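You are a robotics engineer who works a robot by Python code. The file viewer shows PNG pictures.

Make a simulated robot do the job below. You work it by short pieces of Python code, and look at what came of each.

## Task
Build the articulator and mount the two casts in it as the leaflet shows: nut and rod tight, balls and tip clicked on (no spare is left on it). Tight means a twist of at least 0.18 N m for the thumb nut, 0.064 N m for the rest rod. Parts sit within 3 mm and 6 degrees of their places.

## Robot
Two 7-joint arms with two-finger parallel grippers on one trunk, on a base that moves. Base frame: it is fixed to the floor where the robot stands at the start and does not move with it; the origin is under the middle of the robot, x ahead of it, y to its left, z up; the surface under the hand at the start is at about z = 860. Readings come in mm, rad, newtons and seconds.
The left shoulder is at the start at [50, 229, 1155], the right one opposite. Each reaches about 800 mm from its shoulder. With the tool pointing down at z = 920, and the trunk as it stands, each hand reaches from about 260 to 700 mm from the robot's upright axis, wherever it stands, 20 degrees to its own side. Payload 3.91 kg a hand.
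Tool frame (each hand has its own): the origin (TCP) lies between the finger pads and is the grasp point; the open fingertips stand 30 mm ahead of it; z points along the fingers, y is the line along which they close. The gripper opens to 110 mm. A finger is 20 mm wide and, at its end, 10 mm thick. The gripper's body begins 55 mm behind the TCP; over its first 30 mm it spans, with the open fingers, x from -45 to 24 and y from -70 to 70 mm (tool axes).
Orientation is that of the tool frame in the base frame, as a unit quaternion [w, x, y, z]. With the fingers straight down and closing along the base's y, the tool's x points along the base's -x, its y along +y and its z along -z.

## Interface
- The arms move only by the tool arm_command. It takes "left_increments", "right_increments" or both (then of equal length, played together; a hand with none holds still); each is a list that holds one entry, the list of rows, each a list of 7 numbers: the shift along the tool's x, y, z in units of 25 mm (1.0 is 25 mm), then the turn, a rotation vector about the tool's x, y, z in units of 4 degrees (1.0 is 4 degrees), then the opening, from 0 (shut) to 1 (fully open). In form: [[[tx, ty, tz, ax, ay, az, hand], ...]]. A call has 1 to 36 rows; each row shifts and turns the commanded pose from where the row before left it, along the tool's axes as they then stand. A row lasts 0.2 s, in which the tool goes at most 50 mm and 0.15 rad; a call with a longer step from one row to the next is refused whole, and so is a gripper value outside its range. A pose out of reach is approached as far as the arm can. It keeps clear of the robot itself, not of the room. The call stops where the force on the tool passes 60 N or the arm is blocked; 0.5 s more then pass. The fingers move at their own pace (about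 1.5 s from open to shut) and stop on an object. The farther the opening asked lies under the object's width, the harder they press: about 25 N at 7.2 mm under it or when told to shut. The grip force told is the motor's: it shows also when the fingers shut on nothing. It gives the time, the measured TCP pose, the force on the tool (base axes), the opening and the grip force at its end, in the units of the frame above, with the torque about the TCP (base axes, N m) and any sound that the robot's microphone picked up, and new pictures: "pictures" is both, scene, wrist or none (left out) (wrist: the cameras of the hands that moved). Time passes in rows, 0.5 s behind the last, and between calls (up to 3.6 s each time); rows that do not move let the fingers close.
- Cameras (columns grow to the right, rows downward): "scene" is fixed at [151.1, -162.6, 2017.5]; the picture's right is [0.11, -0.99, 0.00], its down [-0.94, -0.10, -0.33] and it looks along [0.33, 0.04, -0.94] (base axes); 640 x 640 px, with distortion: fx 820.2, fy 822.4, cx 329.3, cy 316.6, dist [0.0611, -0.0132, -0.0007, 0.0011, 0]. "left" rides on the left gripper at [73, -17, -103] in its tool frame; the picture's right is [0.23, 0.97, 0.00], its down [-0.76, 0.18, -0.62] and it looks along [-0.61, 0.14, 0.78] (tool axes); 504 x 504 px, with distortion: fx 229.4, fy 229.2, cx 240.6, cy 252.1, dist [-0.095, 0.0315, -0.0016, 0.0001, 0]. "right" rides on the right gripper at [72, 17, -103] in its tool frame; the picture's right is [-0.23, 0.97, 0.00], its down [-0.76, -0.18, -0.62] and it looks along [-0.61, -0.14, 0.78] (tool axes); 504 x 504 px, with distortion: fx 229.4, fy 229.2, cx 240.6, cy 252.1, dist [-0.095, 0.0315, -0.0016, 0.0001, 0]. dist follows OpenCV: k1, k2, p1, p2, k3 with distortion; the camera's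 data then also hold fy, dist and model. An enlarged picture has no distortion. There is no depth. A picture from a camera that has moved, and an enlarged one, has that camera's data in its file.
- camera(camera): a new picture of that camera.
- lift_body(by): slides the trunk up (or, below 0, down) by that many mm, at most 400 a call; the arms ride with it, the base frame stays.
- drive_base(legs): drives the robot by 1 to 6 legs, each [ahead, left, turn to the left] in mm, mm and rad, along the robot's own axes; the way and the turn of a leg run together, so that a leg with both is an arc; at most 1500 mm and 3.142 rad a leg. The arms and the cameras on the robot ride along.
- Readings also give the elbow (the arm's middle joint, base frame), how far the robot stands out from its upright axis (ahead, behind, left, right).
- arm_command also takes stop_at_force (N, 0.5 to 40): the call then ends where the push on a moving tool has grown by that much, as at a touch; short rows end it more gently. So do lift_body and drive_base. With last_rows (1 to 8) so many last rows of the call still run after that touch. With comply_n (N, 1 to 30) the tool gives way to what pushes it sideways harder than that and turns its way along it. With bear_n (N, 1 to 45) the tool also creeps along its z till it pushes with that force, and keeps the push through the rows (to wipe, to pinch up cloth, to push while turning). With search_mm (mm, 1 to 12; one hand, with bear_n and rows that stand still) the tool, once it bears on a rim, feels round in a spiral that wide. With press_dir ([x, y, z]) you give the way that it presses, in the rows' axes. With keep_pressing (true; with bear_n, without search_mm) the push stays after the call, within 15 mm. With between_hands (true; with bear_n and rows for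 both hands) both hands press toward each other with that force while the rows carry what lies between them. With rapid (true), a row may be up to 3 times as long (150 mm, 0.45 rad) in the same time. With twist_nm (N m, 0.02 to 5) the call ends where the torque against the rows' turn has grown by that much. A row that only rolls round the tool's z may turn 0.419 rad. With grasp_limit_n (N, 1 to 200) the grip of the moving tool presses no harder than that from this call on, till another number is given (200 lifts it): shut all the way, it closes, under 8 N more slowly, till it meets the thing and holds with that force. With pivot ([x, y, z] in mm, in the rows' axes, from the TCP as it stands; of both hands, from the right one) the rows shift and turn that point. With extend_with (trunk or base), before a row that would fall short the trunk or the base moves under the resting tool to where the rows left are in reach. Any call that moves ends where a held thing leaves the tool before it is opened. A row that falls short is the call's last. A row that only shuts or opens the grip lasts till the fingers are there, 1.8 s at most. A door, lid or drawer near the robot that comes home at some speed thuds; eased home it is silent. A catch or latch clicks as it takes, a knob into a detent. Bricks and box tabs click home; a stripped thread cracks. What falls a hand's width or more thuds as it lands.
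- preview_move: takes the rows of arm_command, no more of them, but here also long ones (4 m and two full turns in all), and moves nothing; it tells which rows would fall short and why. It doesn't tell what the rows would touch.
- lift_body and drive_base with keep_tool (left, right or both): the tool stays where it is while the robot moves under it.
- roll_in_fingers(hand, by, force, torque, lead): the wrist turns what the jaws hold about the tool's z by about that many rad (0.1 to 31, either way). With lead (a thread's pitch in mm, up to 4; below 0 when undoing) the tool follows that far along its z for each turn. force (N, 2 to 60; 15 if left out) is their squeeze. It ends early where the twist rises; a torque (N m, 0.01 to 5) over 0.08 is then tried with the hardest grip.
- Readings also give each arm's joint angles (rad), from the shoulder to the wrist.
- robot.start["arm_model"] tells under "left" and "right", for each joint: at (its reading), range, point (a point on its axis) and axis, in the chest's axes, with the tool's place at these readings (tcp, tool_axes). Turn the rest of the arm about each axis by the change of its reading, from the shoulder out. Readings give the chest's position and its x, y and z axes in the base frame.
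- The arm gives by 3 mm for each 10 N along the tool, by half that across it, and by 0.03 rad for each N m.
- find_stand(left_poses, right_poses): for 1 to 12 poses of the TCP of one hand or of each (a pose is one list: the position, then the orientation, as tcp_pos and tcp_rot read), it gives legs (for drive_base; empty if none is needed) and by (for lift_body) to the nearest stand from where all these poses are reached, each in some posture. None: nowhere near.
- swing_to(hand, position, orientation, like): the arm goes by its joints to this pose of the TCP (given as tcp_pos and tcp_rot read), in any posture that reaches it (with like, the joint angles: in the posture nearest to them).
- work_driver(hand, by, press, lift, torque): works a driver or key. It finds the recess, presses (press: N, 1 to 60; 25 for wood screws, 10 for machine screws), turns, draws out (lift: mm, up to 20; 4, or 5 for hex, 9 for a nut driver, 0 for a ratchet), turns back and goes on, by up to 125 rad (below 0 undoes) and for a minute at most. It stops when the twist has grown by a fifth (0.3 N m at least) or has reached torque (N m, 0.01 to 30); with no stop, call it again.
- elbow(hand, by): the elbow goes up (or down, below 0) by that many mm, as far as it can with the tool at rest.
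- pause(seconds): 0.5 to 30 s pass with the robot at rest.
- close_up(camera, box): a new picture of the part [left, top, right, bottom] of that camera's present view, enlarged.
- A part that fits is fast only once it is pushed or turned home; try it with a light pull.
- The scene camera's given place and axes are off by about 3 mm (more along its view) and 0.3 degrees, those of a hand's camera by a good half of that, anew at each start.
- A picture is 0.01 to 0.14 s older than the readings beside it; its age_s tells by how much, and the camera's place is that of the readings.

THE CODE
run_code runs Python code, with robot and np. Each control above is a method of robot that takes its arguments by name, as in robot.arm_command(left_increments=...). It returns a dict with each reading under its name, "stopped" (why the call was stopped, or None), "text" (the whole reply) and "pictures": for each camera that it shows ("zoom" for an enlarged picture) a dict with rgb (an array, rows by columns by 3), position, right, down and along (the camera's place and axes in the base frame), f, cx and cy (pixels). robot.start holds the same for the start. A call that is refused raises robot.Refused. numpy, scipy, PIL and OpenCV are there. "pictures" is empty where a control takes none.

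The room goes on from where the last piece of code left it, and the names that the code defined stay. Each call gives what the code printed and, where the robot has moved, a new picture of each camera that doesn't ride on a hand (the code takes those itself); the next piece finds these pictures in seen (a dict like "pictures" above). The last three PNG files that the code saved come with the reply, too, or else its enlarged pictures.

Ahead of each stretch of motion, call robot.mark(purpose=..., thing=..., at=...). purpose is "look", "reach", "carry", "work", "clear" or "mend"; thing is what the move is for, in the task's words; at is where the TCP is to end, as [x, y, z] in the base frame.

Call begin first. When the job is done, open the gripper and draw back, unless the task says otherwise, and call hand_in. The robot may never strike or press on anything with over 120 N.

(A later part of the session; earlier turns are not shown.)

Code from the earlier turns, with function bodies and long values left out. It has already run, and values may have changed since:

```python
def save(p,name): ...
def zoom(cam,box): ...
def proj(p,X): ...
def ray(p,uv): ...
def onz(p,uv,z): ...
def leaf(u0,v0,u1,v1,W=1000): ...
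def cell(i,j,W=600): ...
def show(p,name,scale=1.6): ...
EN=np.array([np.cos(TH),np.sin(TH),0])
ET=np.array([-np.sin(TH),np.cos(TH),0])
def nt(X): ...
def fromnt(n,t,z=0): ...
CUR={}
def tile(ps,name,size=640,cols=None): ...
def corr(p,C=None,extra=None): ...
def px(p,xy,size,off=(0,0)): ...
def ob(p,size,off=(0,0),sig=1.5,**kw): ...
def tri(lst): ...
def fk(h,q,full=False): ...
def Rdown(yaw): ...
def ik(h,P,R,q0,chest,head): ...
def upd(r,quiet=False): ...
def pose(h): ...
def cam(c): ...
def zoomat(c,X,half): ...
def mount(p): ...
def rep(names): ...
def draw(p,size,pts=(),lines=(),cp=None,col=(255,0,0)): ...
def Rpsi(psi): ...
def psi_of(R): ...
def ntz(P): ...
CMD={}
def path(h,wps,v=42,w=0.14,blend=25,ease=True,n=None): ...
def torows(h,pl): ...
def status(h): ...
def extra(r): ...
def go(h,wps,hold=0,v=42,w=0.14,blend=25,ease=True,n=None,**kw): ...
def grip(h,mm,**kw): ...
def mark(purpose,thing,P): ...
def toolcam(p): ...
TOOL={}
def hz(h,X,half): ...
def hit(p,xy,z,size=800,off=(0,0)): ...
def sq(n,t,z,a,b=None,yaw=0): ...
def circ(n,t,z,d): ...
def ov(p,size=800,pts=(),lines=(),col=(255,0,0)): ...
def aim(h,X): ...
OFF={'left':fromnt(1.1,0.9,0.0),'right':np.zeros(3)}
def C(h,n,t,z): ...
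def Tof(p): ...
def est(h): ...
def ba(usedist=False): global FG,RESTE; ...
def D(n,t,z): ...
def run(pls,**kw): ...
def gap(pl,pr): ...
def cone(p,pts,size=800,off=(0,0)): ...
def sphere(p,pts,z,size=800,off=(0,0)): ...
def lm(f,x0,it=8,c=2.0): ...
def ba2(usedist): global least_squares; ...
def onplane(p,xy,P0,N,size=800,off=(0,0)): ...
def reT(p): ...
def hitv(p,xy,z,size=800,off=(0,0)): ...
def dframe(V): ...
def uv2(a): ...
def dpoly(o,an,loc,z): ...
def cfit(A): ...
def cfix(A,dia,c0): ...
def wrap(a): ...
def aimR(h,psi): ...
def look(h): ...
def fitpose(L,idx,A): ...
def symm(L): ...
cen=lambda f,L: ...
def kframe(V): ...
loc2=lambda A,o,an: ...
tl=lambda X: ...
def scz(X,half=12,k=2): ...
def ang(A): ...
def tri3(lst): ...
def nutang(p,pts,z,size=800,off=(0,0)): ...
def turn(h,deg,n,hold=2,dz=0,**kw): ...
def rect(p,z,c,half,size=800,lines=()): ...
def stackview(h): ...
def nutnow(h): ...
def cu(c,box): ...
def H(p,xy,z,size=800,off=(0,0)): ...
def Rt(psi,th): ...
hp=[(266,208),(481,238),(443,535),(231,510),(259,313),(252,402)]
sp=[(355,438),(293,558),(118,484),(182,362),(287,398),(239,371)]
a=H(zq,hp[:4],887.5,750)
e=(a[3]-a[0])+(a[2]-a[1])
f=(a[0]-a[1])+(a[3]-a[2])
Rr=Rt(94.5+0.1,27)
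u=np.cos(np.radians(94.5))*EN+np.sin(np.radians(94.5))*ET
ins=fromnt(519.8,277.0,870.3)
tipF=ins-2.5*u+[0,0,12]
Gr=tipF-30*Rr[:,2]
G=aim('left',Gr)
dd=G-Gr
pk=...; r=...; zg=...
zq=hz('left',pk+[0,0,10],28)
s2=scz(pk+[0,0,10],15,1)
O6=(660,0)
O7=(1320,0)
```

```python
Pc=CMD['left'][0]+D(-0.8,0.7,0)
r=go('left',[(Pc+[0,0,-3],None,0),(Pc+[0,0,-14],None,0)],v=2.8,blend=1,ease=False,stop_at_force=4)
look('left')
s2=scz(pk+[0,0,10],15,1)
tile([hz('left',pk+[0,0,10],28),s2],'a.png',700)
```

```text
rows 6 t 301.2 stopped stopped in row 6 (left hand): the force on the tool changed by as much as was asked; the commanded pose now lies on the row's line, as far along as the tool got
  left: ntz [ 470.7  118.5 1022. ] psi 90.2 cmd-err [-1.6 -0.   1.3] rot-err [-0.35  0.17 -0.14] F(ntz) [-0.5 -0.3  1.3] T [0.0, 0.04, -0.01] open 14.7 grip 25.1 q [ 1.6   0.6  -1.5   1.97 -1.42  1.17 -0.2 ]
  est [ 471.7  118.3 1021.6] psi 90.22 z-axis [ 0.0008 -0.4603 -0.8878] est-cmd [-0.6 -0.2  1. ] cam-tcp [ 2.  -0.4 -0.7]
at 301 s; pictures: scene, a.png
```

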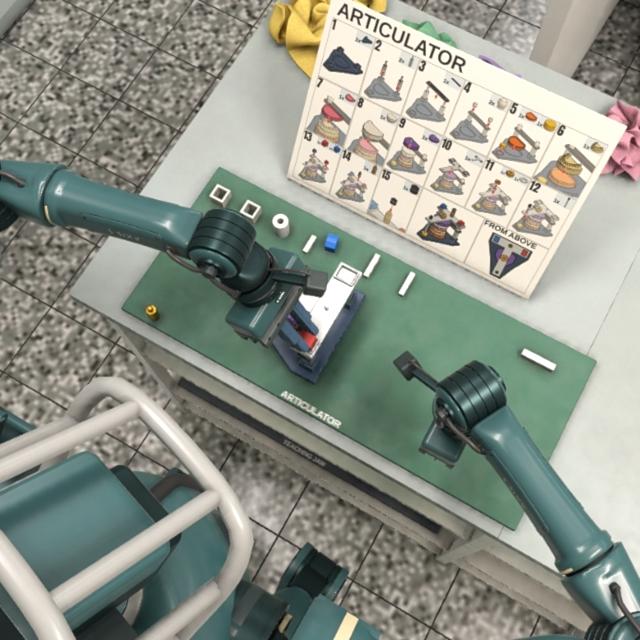

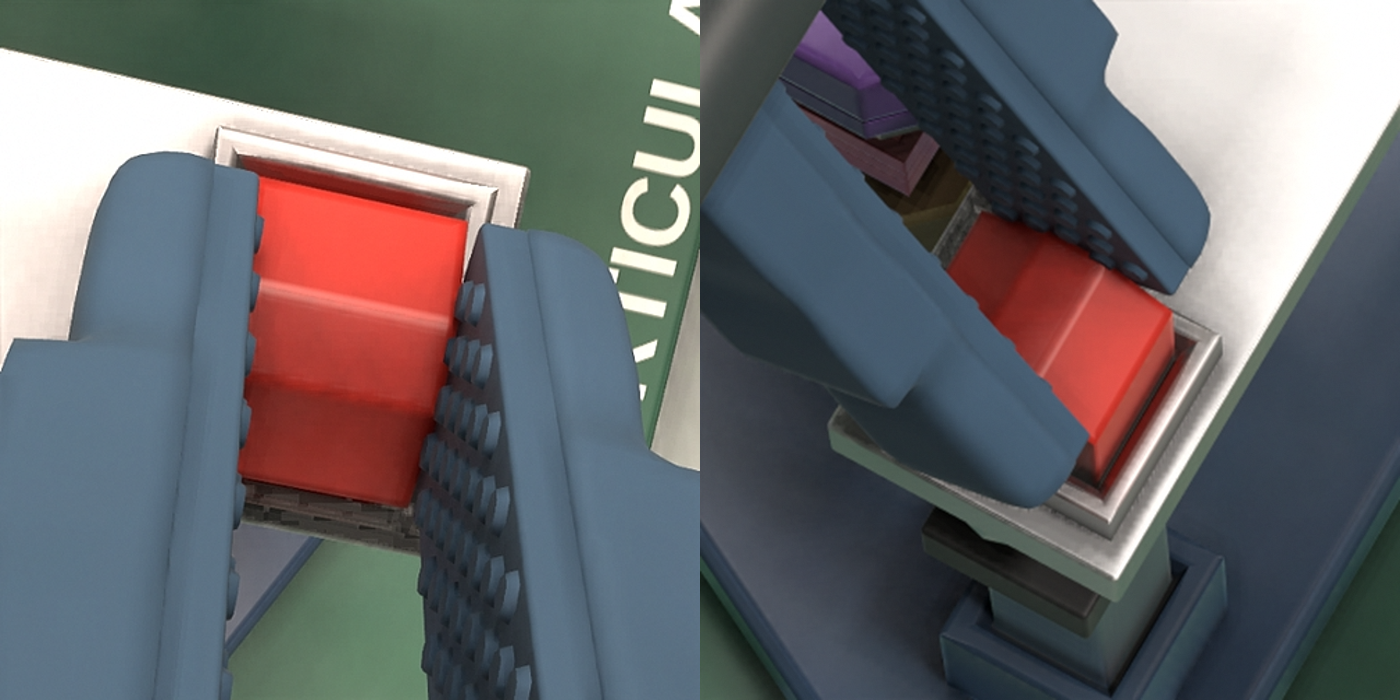

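```python
zq=hz('left',pk+[0,0,10],28)
print('ins',H(zq,[(260,177),(468,221),(410,507)],998.6,700))
print('frame',H(zq,[(219,127),(498,188)],983.3,700),'inner',H(zq,[(237,152),(472,204)],982.8,700),'arm',H(zq,[(530,168)],978.3,700),H(zq,[(243,520),(420,554)],978.3,700))
O7=(700,0)
print('scene ins bottom',H(s2,[(1098,484),(1175,352)],982.6,700,O7),'top',H(s2,[(1093,444),(1172,312),(985,212)],998.6,700,O7))
print('scene frame',H(s2,[(1112,527),(1222,337)],983.3,700,O7),'inner',H(s2,[(1103,499),(1195,344)],983.3,700,O7))
```

```text
ins [[480.01  96.29]
 [464.33  96.16]
 [464.   117.8 ]]
frame [[483.08  92.59]
 [459.92  92.49]] inner [[481.27  94.17]
 [461.66  94.16]] arm [[456.73  90.04]] [[474.51 123.94]
 [458.8  123.9 ]]
scene ins bottom [[463.39  96.07]
 [479.34  96.23]] top [[462.77  95.72]
 [478.6   95.71]
 [478.56 117.31]]
scene frame [[459.98  92.46]
 [482.87  92.74]] inner [[462.09  94.72]
 [480.88  94.76]]
at 301 s; pictures: 610_zoom.png
```

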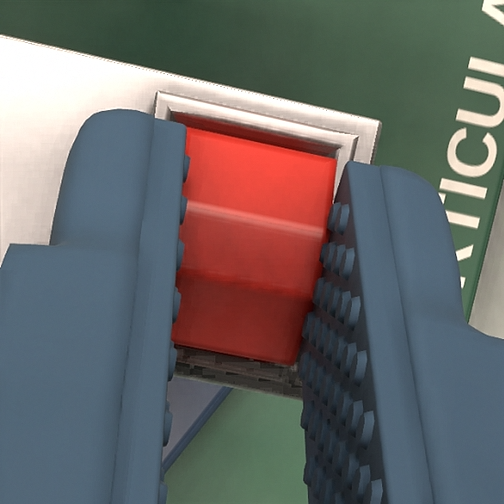

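```python
s3=scz(fromnt(582.3,107,981),10,1); s4=scz(fromnt(468,100,985),10,1.6)
tile([s3,s4],'a.png',900)
```

```text
at 301 s; pictures: a.png
```

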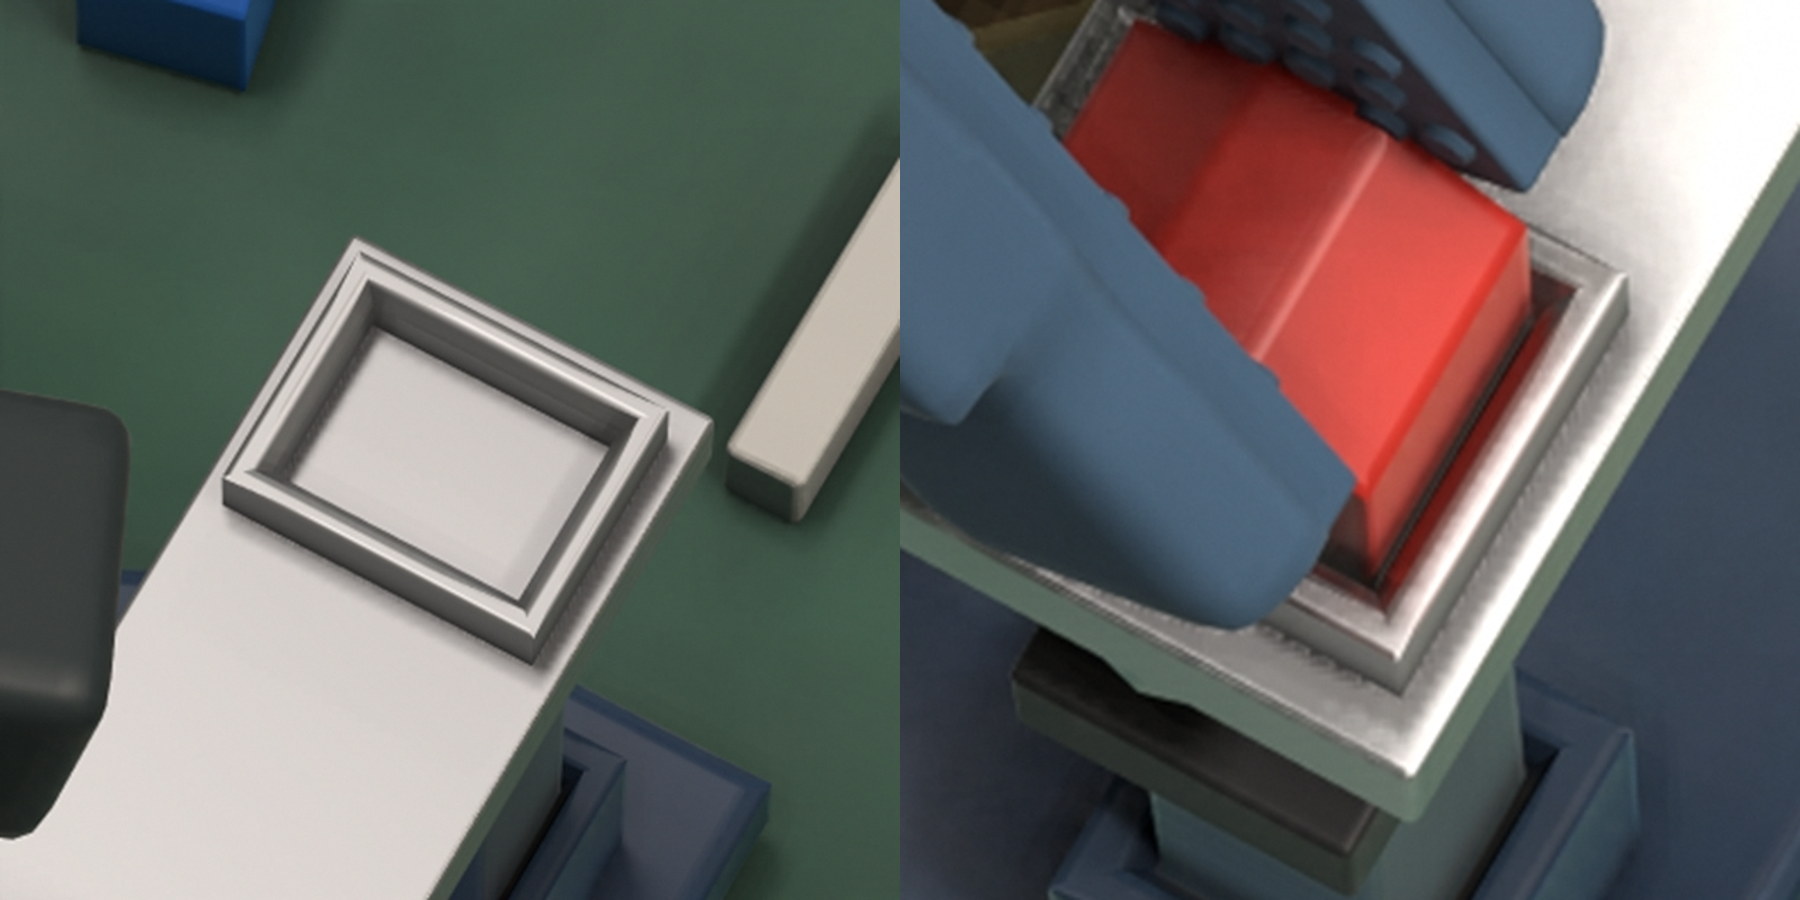

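```python
print('outer top',H(s3,[(357,252),(668,411),(534,634),(224,479)],983.3,900))
print('outer foot',H(s3,[(666,440),(533,663),(224,507)],978.3,900))
print('inner top',H(s3,[(371,283),(634,417),(524,603),(250,472)],983.3,900))
print('floor',H(s3,[(378,323),(612,447),(290,480)],978.3,900))
print('arm',H(s3,[(355,238),(712,420)],978.3,900))
O9=(900,0)
print('red frame',H(s4,[(1395,658),(1628,275)],983.3,900,O9),H(s4,[(1385,608),(1580,290)],983.3,900,O9),H(s4,[(1375,585),(1533,318)],982.6,900,O9),H(s4,[(1362,492),(1528,230),(1132,22)],998.6,900,O9))
```

```text
outer top [[593.03 121.72]
 [593.14  92.8 ]
 [570.76  92.88]
 [570.29 121.39]]
outer foot [[592.69  92.59]
 [570.27  92.61]
 [569.9  121.2 ]]
inner top [[591.19 119.38]
 [591.33  94.96]
 [572.73  94.89]
 [571.86 119.85]]
floor [[590.23 118.16]
 [589.99  96.14]
 [574.61 117.67]]
arm [[595.91 123.49]
 [596.07  90.16]]
red frame [[460.24  93.05]
 [483.01  92.84]] [[462.23  94.76]
 [481.17  94.53]] [[463.18  95.9 ]
 [478.96  95.96]] [[462.98  95.95]
 [478.52  95.55]
 [478.32 117.75]]
at 301 s; pictures: none, as the robot has not moved
```

```python
Pc=CMD['left'][0]
r=go('left',[(Pc+[0,0,-8],None,0)],v=1.6,ease=False,stop_at_force=6)
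look('left')
s4=scz(fromnt(468,100,985),10,1.6); zq=hz('left',pk+[0,0,10],28)
tile([zq,s4],'a.png',800)
```

```text
rows 5 t 302.5 stopped stopped in row 4 (left hand): the force on the tool changed by as much as was asked; the commanded pose now lies on the row's line, as far along as the tool got
  left: ntz [ 471.9  118.6 1020.1] psi 90.2 cmd-err [-0.3  0.1  1. ] rot-err [-0.35  0.17 -0.14] F(ntz) [ 0.6 -0.2  1.2] T [-0.03, 0.01, -0.01] open 14.7 grip 24.6 q [ 1.6   0.6  -1.5   1.97 -1.42  1.17 -0.2 ]
  est [ 472.5  117.5 1020.5] psi 90.19 z-axis [ 0.0011 -0.4595 -0.8882] est-cmd [ 0.2 -1.   1.4] cam-tcp [ 1.1 -2.2  0.8]
at 302 s; pictures: scene, a.png
```

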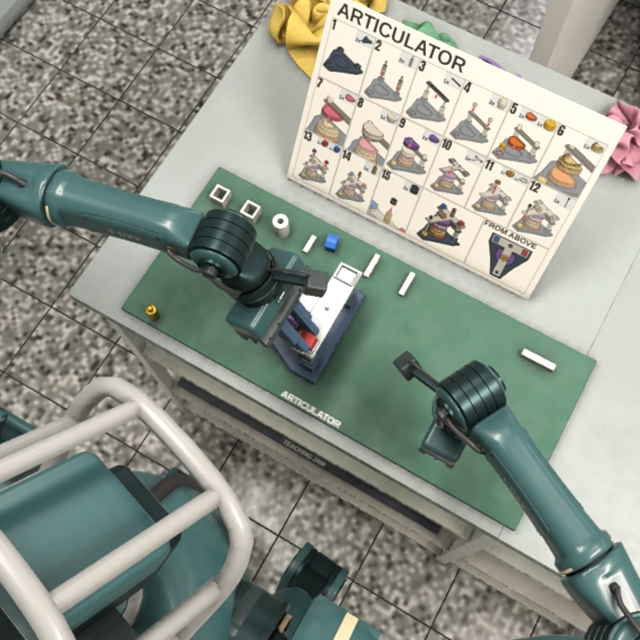

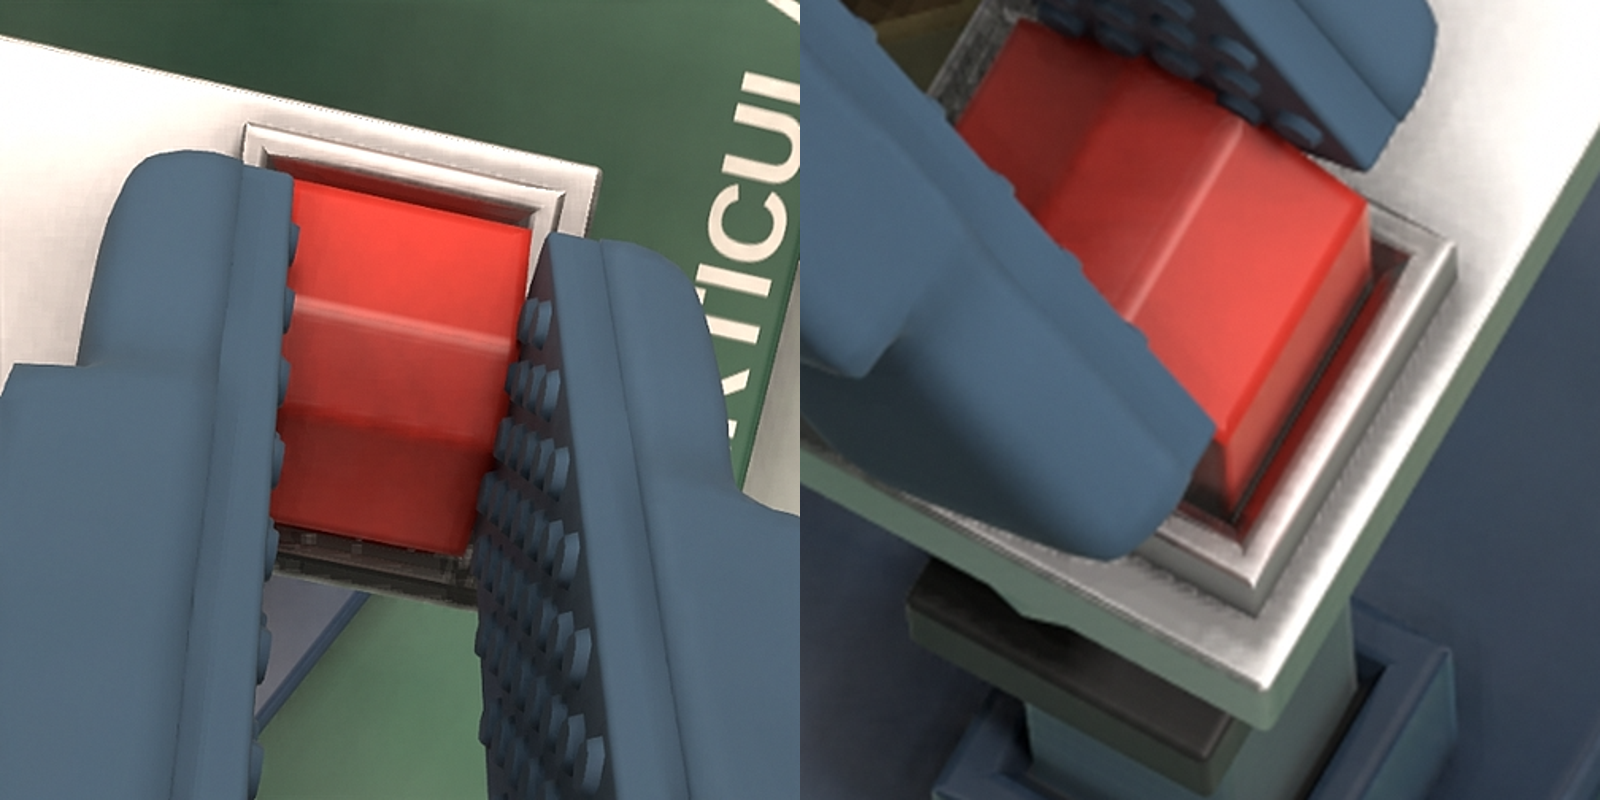

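```python
mark('clear','red insert',CMD['left'][0]-30*CMD['left'][1][:,2])
grip('left',27)
s5=scz(fromnt(468,100,985),10,1.6)
s6=scz(fromnt(653,171,880),15,1)
tile([s5,s6],'a.png',800)
```

```text
rows 1 t 303.0 stopped None
  >> left_mean force: [-0.01, 0.0, 0.82]
  left: ntz [ 469.7  118.8 1020.3] psi 90.1 cmd-err [-2.6  0.3  1.2] rot-err [-0.35  0.31 -0.27] F(ntz) [ 0.7  0.7 -0.2] T [0.01, 0.04, 0.01] open 26.9 grip 0.0 q [ 1.6   0.6  -1.5   1.98 -1.42  1.17 -0.2 ]
at 303 s; pictures: scene, a.png
```

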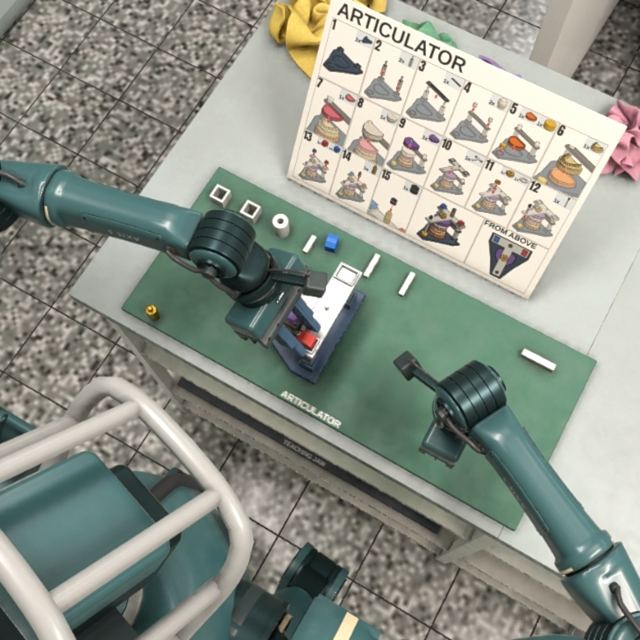

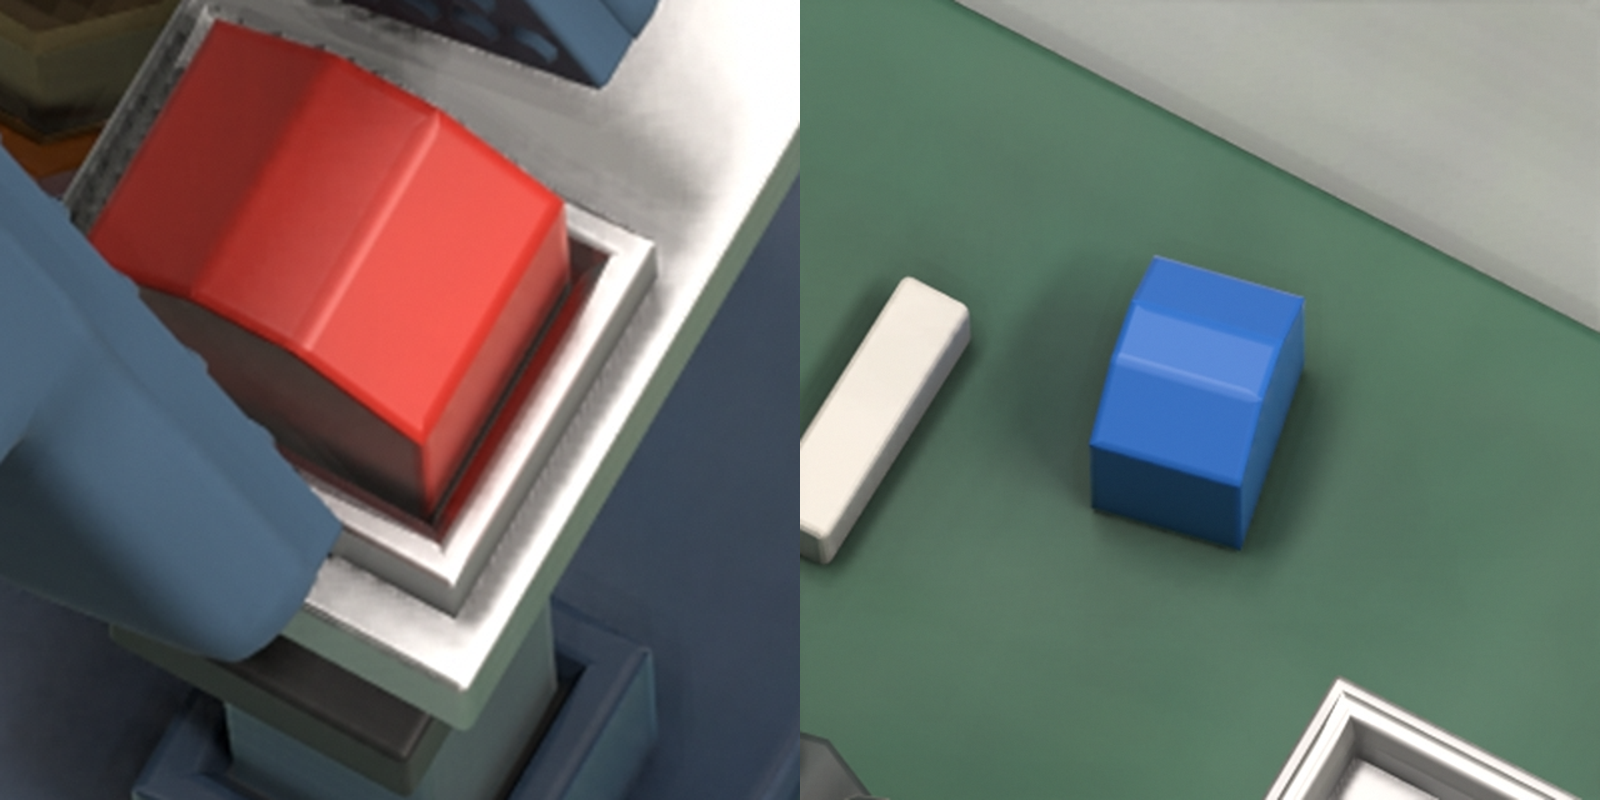

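```python
look('left'); zq=hz('left',pk+[0,0,12],22); s5=scz(fromnt(471.5,107,990),10,1.3)
tile([zq,s5],'a.png',950)
```

```text
est [ 470.1  118.3 1020.1] psi 90.2 z-axis [-0.0009 -0.4601 -0.8879] est-cmd [-2.2 -0.2  1. ] cam-tcp [ 0.9 -1.1 -0.5]
at 303 s; pictures: a.png
```

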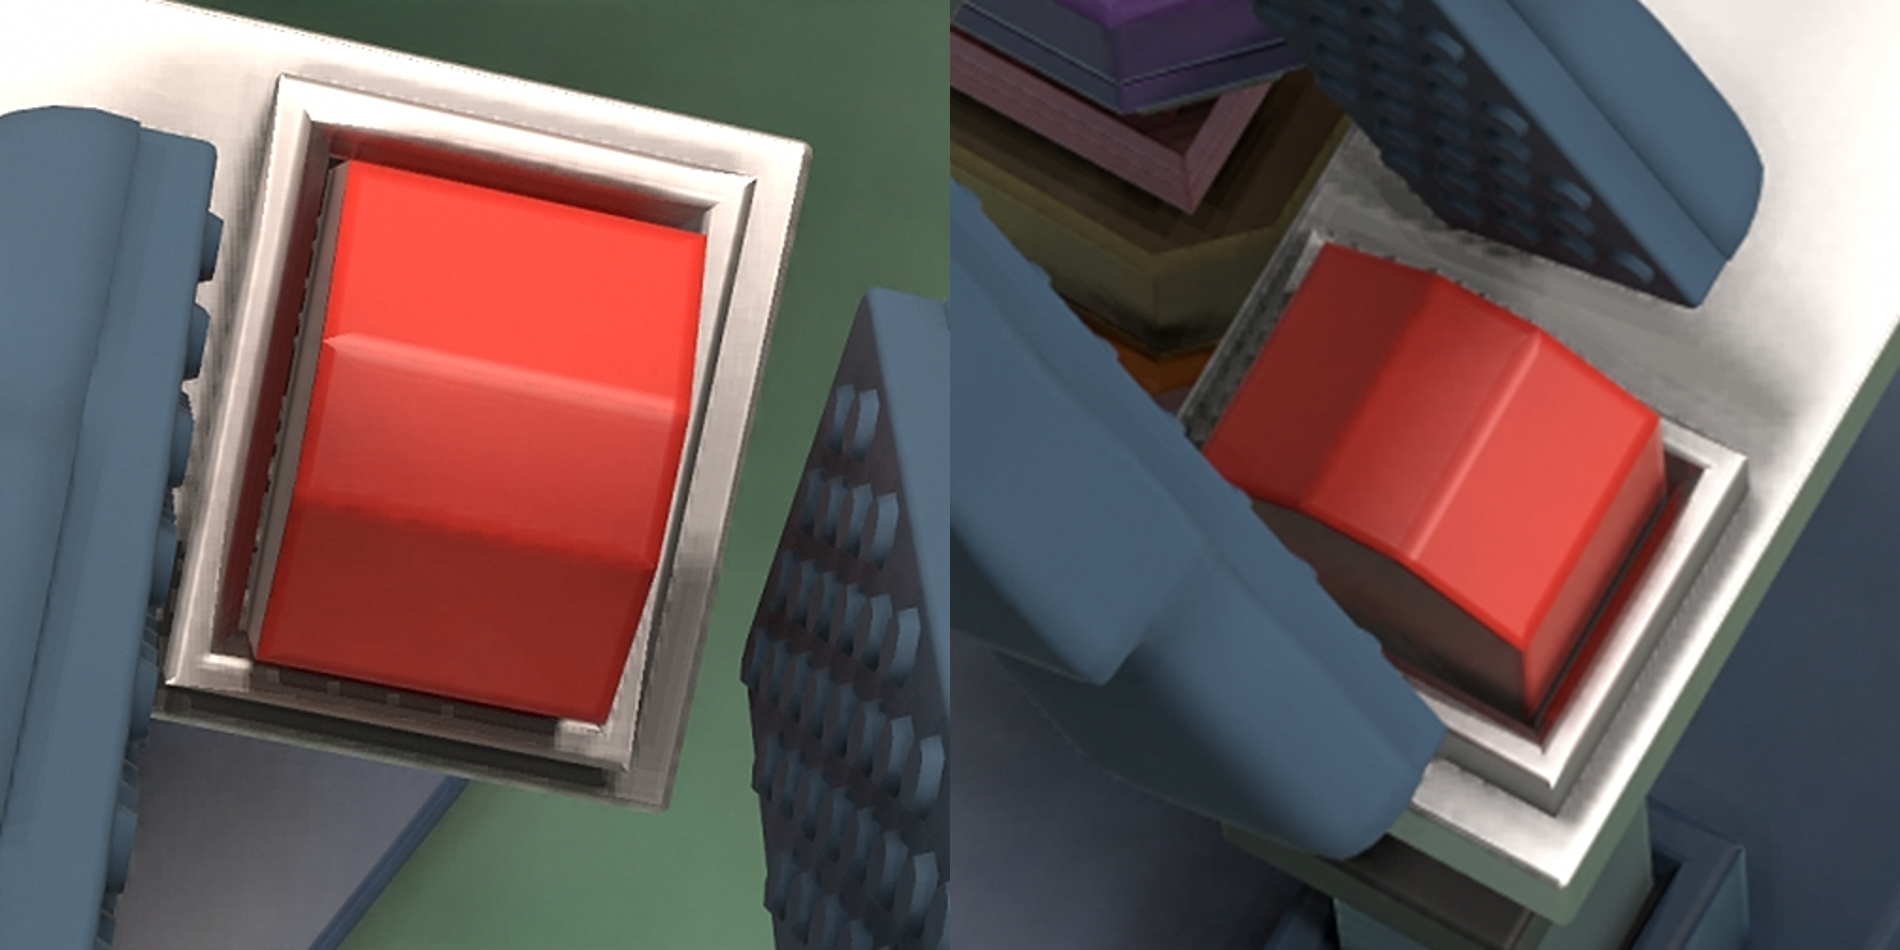

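```python
a=H(s6,[(356,257),(504,296),(441,486),(291,443)],886.3); cb=a.mean(0)
e=(a[0]-a[3])+(a[1]-a[2]); anb=np.degrees(np.arctan2(e[1],e[0])); print(a,cb,anb)
OFF['left']=D(-1.2,-0.5,0.7)
Rb=Rt(anb,13); ub=np.cos(np.radians(anb))*EN+np.sin(np.radians(anb))*ET
Gb=fromnt(cb[0],cb[1],870.3)-1.5*ub+[0,0,10.5]-30*Rb[:,2]
Hv=Gb-24*Rb[:,2]-OFF['left']
Pc,Rc=CMD['left']
mark('reach','blue insert',Gb)
r=go('left',[(Pc-45*Rc[:,2],None,27),(C('left',640,165,1055),Rt(30,16),27),(Hv-45*Rb[:,2],Rb,27),(Hv,Rb,27)],blend=30,hold=1)
look('left')
zq=hz('left',fromnt(cb[0],cb[1],883),28)
tile([zq,CUR['left']],'a.png',800)
```

```text
[[662.15 181.29]
 [665.7  166.03]
 [644.23 161.3 ]
 [640.96 176.86]] [653.26 171.37] 12.118602802798499
rows 15 t 306.5 stopped None
  left: ntz [662.8 173.  934.8] psi 11.9 cmd-err [-2.1 -1.1  2.1] rot-err [-0.04  0.05 -0.17] F(ntz) [ 1.   0.2 -0.1] T [0.03, -0.01, -0.01] open 26.9 grip 0.1 q [ 1.5  -0.01 -1.57  0.5  -1.45  1.68 -2.41]
  est [663.8 172.4 935.3] psi 11.91 z-axis [-0.2222 -0.047  -0.9739] est-cmd [-1.  -1.7  2.5] cam-tcp [ 2.1 -1.3  0.9]
at 306 s; pictures: scene, a.png
```

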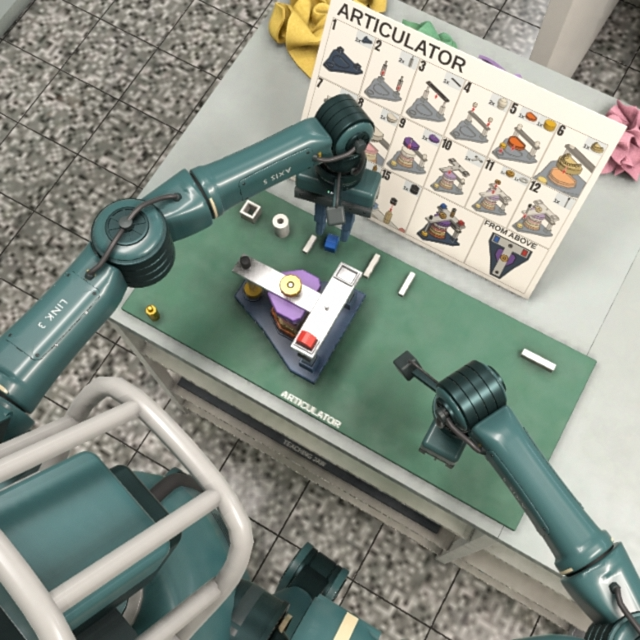

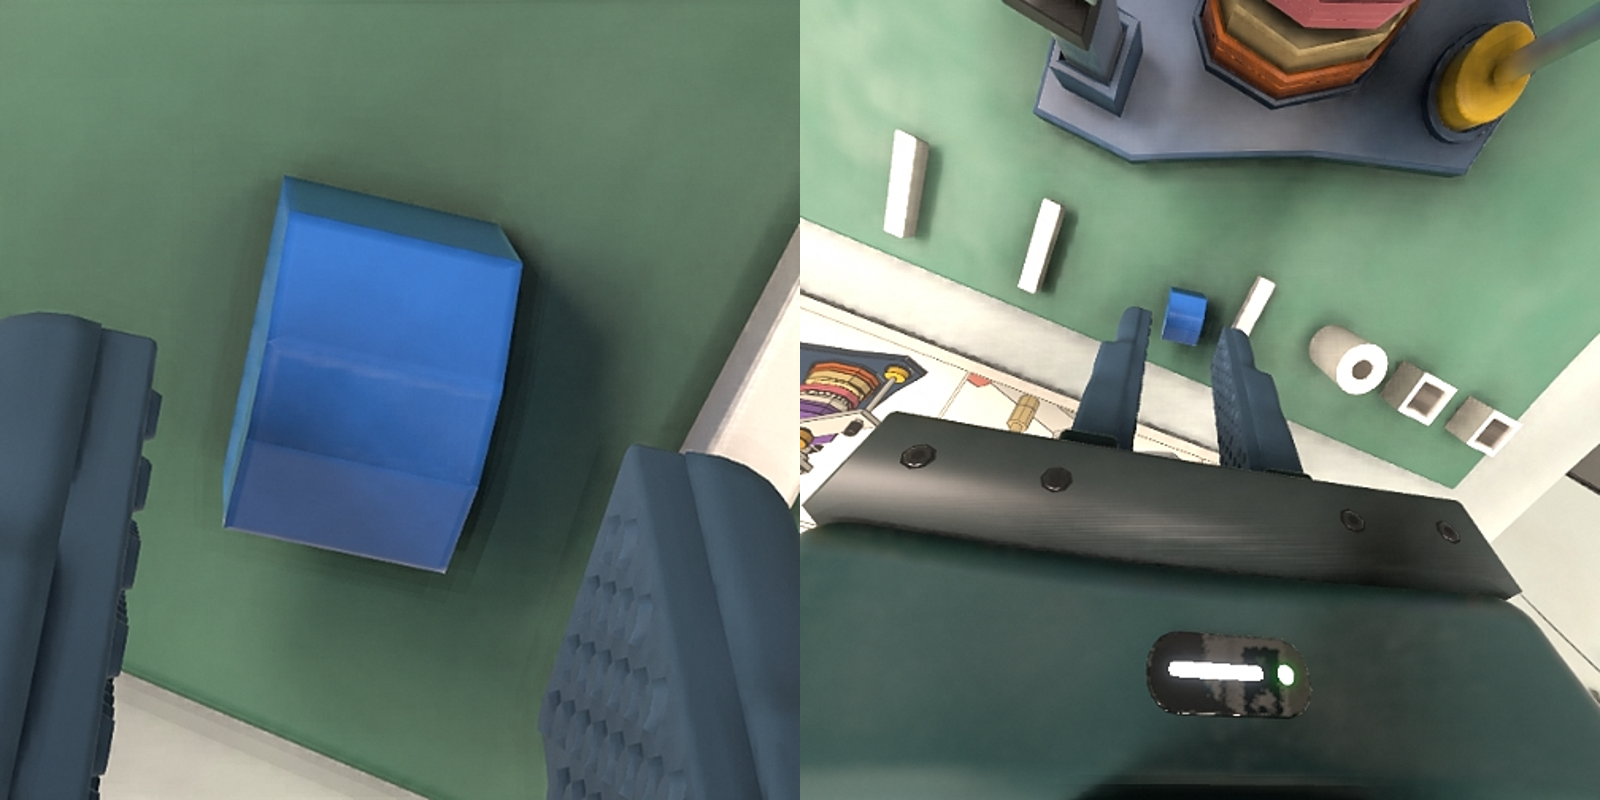

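```python
a=H(zq,[(290,211),(523,263),(446,574),(225,526)],886.3); cb=a.mean(0)
e=(a[3]-a[0])+(a[2]-a[1]); anb=np.degrees(np.arctan2(e[1],e[0])); print(a,cb,anb,H(zq,[(285,176),(499,224)],870.3))
Rb=Rt(anb+0.2,13); ub=np.cos(np.radians(anb))*EN+np.sin(np.radians(anb))*ET
Gb=fromnt(cb[0],cb[1],870.3)-1.5*ub+[0,0,10.5]-30*Rb[:,2]
G=aim('left',Gb); dd=G-Gb
pl=path('left',[(G-10*Rb[:,2],Rb,25),(G,Rb,25)],v=10,blend=3)
print(robot.preview_move(left_increments=[torows('left',pl)])['text'])
```

```text
[[644.16 160.87]
 [640.81 176.51]
 [662.42 181.16]
 [665.57 165.45]] [653.24   170.9975] 12.10930907873433 [[644.24 160.96]
 [640.88 176.6 ]]
every row is in reach
at 306 s; pictures: scene
```

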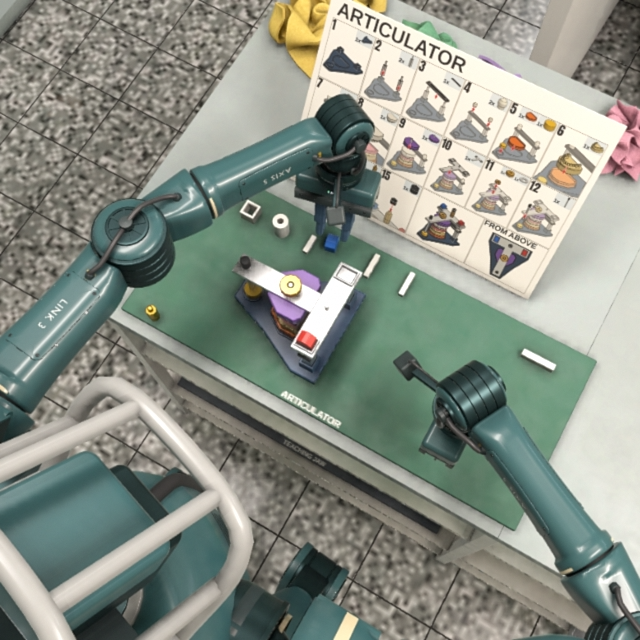

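```python
r=run({'left':pl},stop_at_force=6)
if not r['stopped']:
    grip('left',0)
    look('left'); zg=hz('left',fromnt(cb[0],cb[1],883),28); Tg=TOOL['left']
    R9=Rt(90.3,13); relI=-1.5*ET+np.array([0,0,10.5])-30*R9[:,2]
    pk=fromnt(581.7,106.8,981)
    mark('carry','blue insert',pk+relI)
    dd=D(1.0,1.0,-1)
    r=go('left',[(G+[0,0,60]+D(-4,0,0),None,0),(fromnt(640,160,1050),Rt(45,13),0),(pk+relI+dd+[0,0,36],R9,0),(pk+relI+dd+[0,0,11],R9,0)],blend=30,hold=1)
look('left')
zq=hz('left',pk+[0,0,8],28)
s2=scz(pk+[0,0,8],15,1)
tile([zg,zq,s2],'a.png',660)
```

```text
rows 5 t 308.0 stopped None
  left: ntz [658.9 173.4 908.2] psi 11.9 cmd-err [-0.5 -0.4  0.7] rot-err [-0.04  0.05 -0.36] F(ntz) [ 0.4  0.1 -0.8] T [0.0, 0.02, -0.03] open 25.4 grip 0.1 q [ 1.46  0.01 -1.58  0.55 -1.46  1.64 -2.39]
rows 1 t 308.5 stopped None
  >> left_mean force: [0.37, 0.48, 0.2]
  left: ntz [658.9 173.4 908.2] psi 12.2 cmd-err [-0.5 -0.4  0.7] rot-err [-0.02  0.04 -0.12] F(ntz) [-0.1 -0.   0.5] T [0.03, -0.03, -0.04] open 14.9 grip 25.2 q [ 1.46  0.01 -1.58  0.55 -1.46  1.64 -2.38]
  est [659.3 173.1 908.4] psi 12.14 z-axis [-0.2211 -0.0483 -0.9741] est-cmd [-0.1 -0.8  0.9] cam-tcp [ 0.7 -0.7  0.3]
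rows 15 t 311.9 stopped None
  left: ntz [ 580.9  113.6 1031.9] psi 90.0 cmd-err [-1.8  0.5  1.2] rot-err [ 0.08  0.1  -0.3 ] F(ntz) [0.4 0.2 0. ] T [0.0, 0.01, 0.01] open 14.8 grip 24.3 q [ 1.69  0.31 -1.55  1.39 -1.36  1.45 -0.48]
  est [ 581.5  113.  1031.5] psi 90.04 z-axis [-0.0036 -0.224  -0.9746] est-cmd [-1.2 -0.1  0.8] cam-tcp [ 1.2 -1.1 -0.8]
at 312 s; pictures: scene, a.png
```

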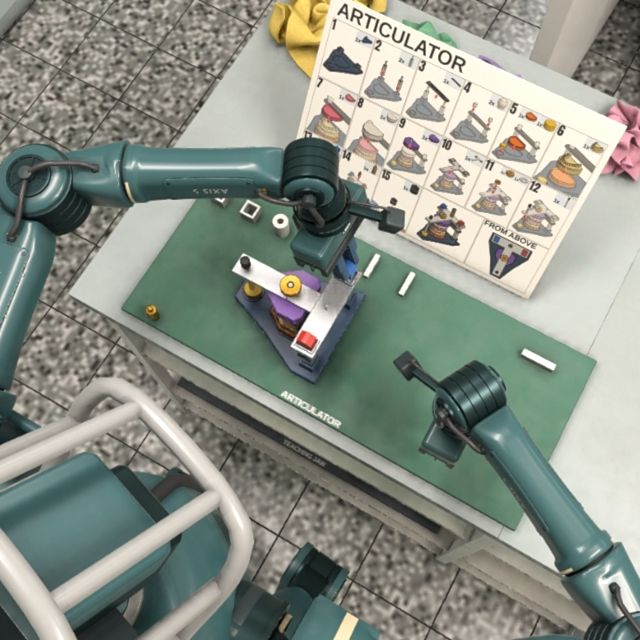

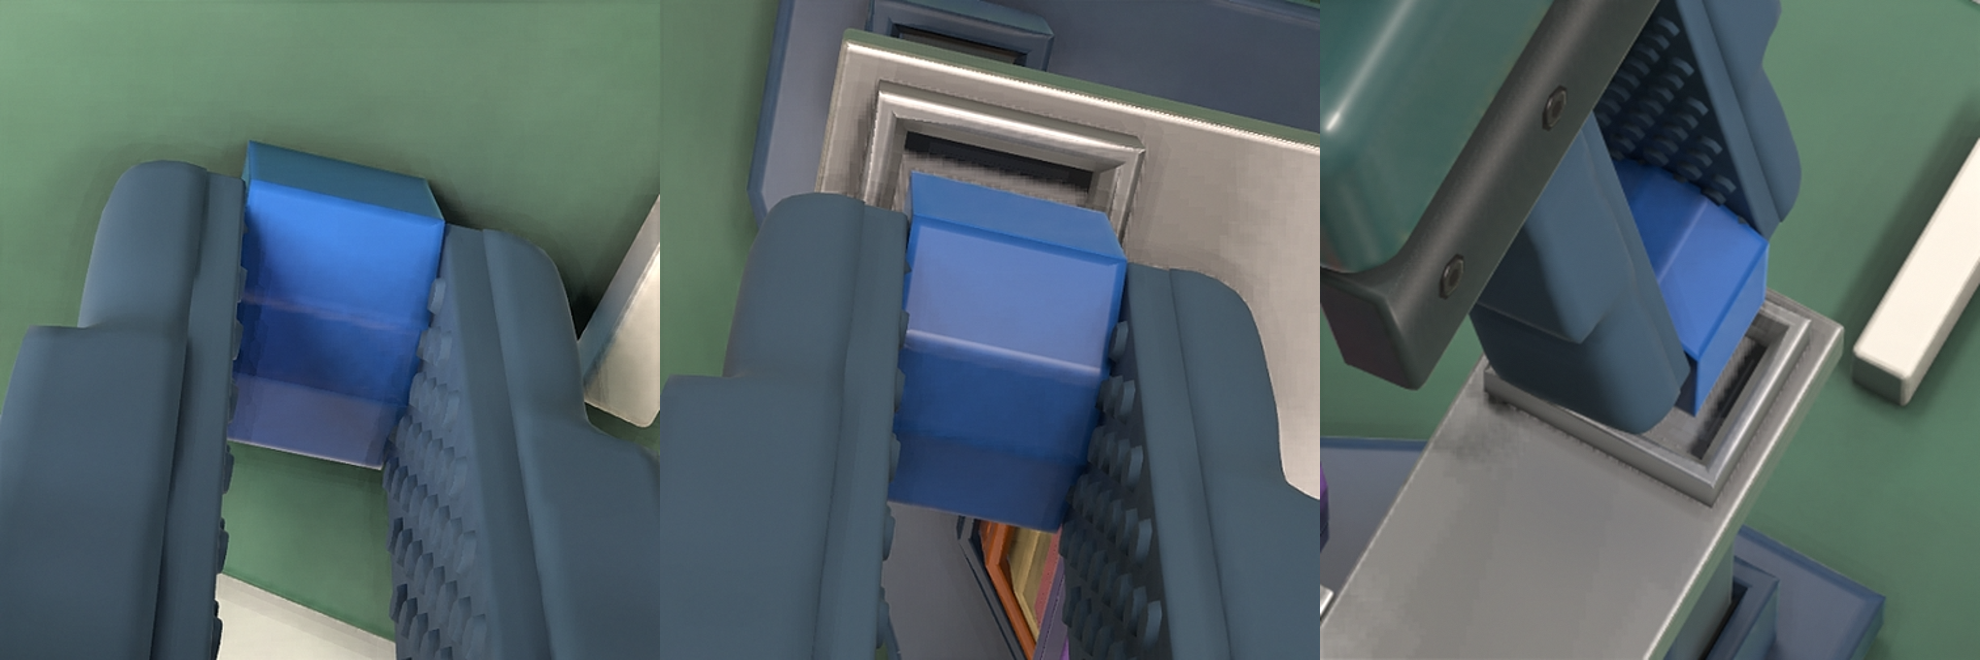

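```python
zb=870.3+1031.5-908.4; print(zb)
print('ins',H(zq,[(911,171),(1106,213)],zb,660,O6),H(zq,[(912,214),(1127,260)],zb+16,660,O6))
for z in (983.3,986,988): print(z,'frame',H(zq,[(880,88),(1144,149)],z,660,O6))
O7=(1320,0)
for dz in (0,2.7):
  print('scene ins bottom',H(s2,[(1695,415),(1766,298)],zb-dz,660,O7),'frame',H(s2,[(1712,482),(1811,319),(1485,372)],983.3,660,O7))
```

```text
993.4
ins [[589.58  95.96]
 [573.54  95.9 ]] [[589.84  95.81]
 [573.83  95.78]]
983.3 frame [[592.89  91.81]
 [570.06  91.94]]
986 frame [[592.98  91.39]
 [570.54  91.51]]
988 frame [[593.06  91.08]
 [570.89  91.2 ]]
scene ins bottom [[573.73  96.78]
 [589.66  96.68]] frame [[571.31  93.12]
 [593.68  92.93]
 [570.47 121.39]]
scene ins bottom [[574.7   97.27]
 [590.67  97.17]] frame [[571.31  93.12]
 [593.68  92.93]
 [570.47 121.39]]
at 312 s; pictures: none, as the robot has not moved
```

```python
Pc=CMD['left'][0]+D(-0.1,-1.0,0)
r=go('left',[(Pc+[0,0,-4],None,0),(Pc+[0,0,-17],None,0)],v=2.8,blend=1,ease=False,stop_at_force=5)
look('left')
zb=870.3+TOOL['left'][0][2]-908.4; print('bottom',zb)
if zb<983:
    mark('clear','blue insert',CMD['left'][0]-30*CMD['left'][1][:,2])
    grip('left',27); look('left')
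s2=scz(pk+[0,0,8],12,1.2); s6=scz(fromnt(423.1,342.3,895),15,1)
tile([hz('left',pk+[0,0,10],24),s2,s6],'a.png',660)
```

```text
rows 7 t 314.1 stopped stopped in row 7 (left hand): the force on the tool changed by as much as was asked; the commanded pose now lies on the row's line, as far along as the tool got
  left: ntz [ 581.7  112.8 1018.7] psi 90.0 cmd-err [-0.9  0.7  0.7] rot-err [ 0.08  0.1  -0.3 ] F(ntz) [0.4 0.7 1.3] T [0.01, 0.02, 0.0] open 14.8 grip 25.2 q [ 1.66  0.31 -1.56  1.4  -1.38  1.43 -0.48]
  est [ 581.6  112.4 1019.3] psi 90.03 z-axis [-0.0027 -0.2242 -0.9745] est-cmd [-1.   0.3  1.3] cam-tcp [-0.2 -0.8  1.2]
bottom 981.2007825174031
rows 1 t 314.6 stopped None
  >> left_mean force: [0.16, 0.15, 0.53]
  left: ntz [ 581.6  112.8 1018.6] psi 90.0 cmd-err [-1.   0.7  0.6] rot-err [ 0.18  0.16 -0.31] F(ntz) [-0.   0.5 -1.2] T [0.01, -0.02, -0.03] open 27.2 grip 0.0 q [ 1.66  0.31 -1.56  1.4  -1.38  1.43 -0.48]
  est [ 581.5  112.3 1019.2] psi 90.03 z-axis [-0.0036 -0.2235 -0.9747] est-cmd [-1.1  0.3  1.2] cam-tcp [-0.2 -0.8  1.2]
at 315 s; pictures: scene, a.png
```

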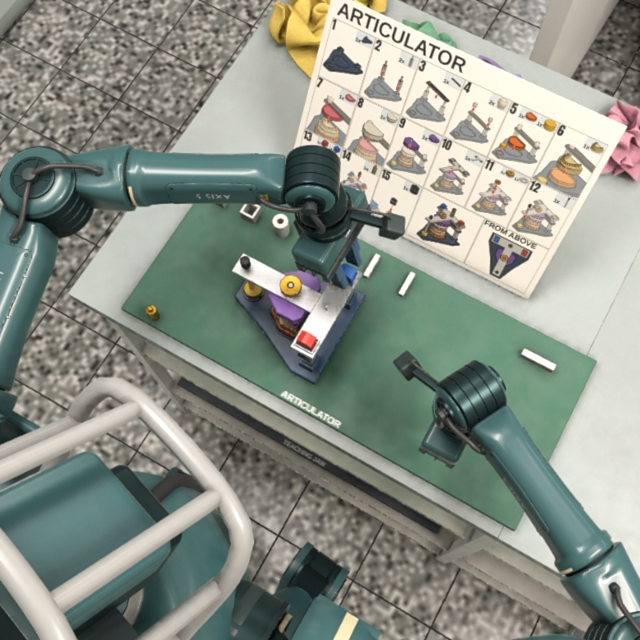

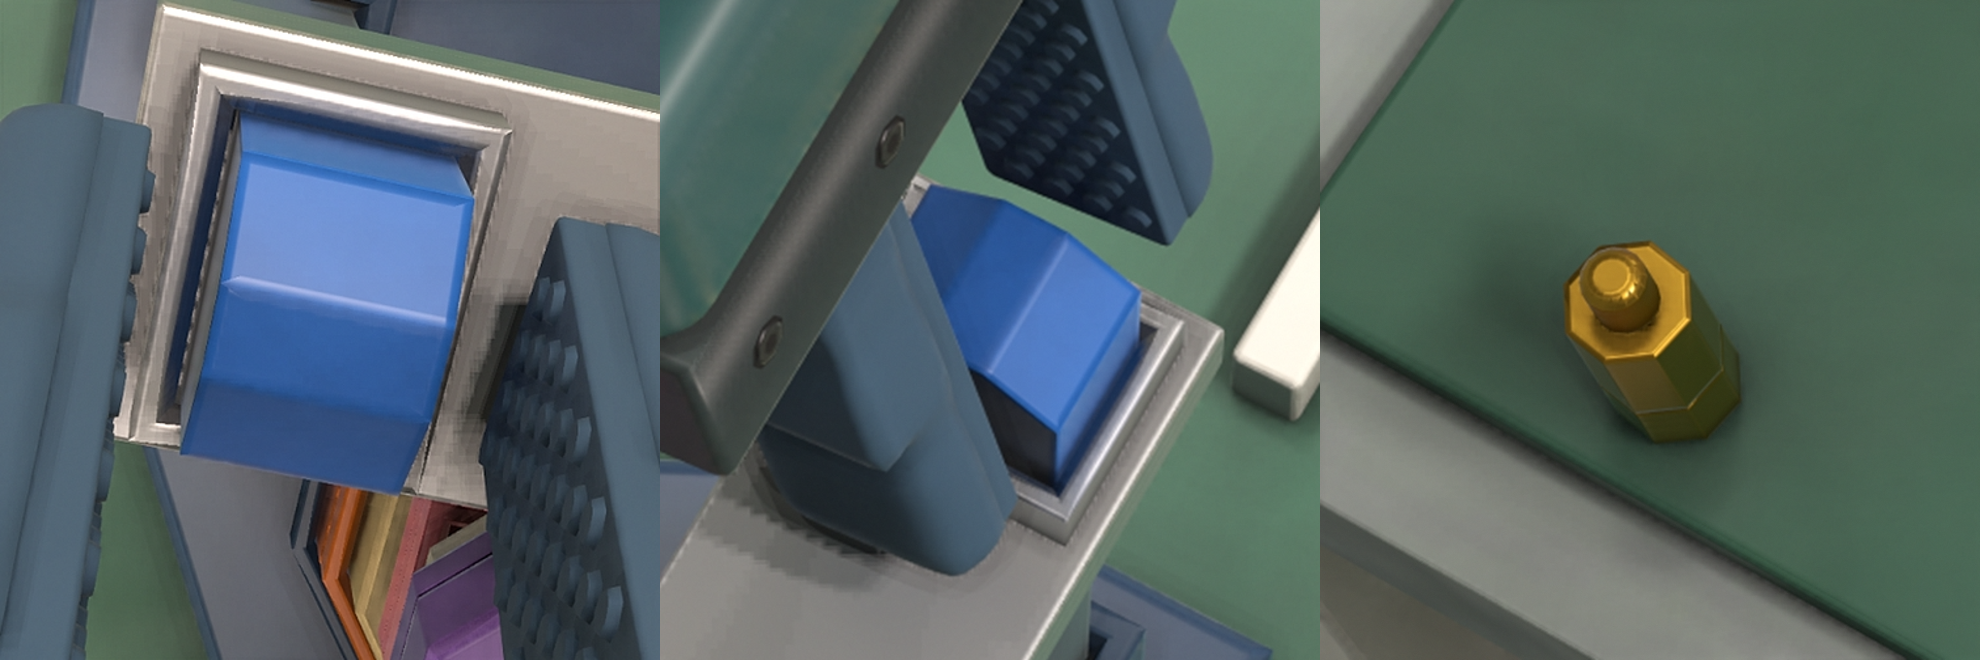

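```python
bt=H(s6,[(1654,443),(1706,438),(1741,397),(1738,355)],870.3,660,O7); print(bt)
tp=[(1603,363),(1658,357),(1692,318),(1690,272),(1647,241),(1597,247),(1564,286),(1567,332)]
for z in (900,903,906): 
    a=H(s6,tp,z,660,O7); print(z,(a[:4]-bt).mean(0).round(2),a.mean(0))
a=H(s6,tp,903,660,O7); d=a-a.mean(0); print(np.hypot(*d.T).round(1),(np.degrees(np.arctan2(d[:,1],d[:,0]))%45).round(1))
for z in (912,914,916): print(z,H(s6,(1609,271),z,660,O7))
print(H(s6,[(1580,285),(1655,280)],910,660,O7))
a=cu('scene',[328,172,382,226]); b=cu('scene',[372,185,422,235]); s7=scz(fromnt(527,107,985),8,2)
tile([a,b,s7],'a.png',660)
```

```text
[[416.08 343.29]
 [419.67 338.18]
 [426.11 337.38]
 [430.42 340.66]]
900 [-0.05 -0.48] [423.74875 344.615  ]
903 [-0.64 -1.62] [423.16  343.455]
906 [-1.22 -2.77] [422.5725  342.29625]
[7.9 8.  8.  8.  7.8 8.  7.8 7.8] [12.6 15.3 14.8 12.  16.3 15.  14.6 13.1]
912 [[423.56 343.96]]
914 [[423.16 343.18]]
916 [[422.77 342.4 ]]
[[420.84 346.73]
 [425.65 339.43]]
at 315 s; pictures: a.png
```

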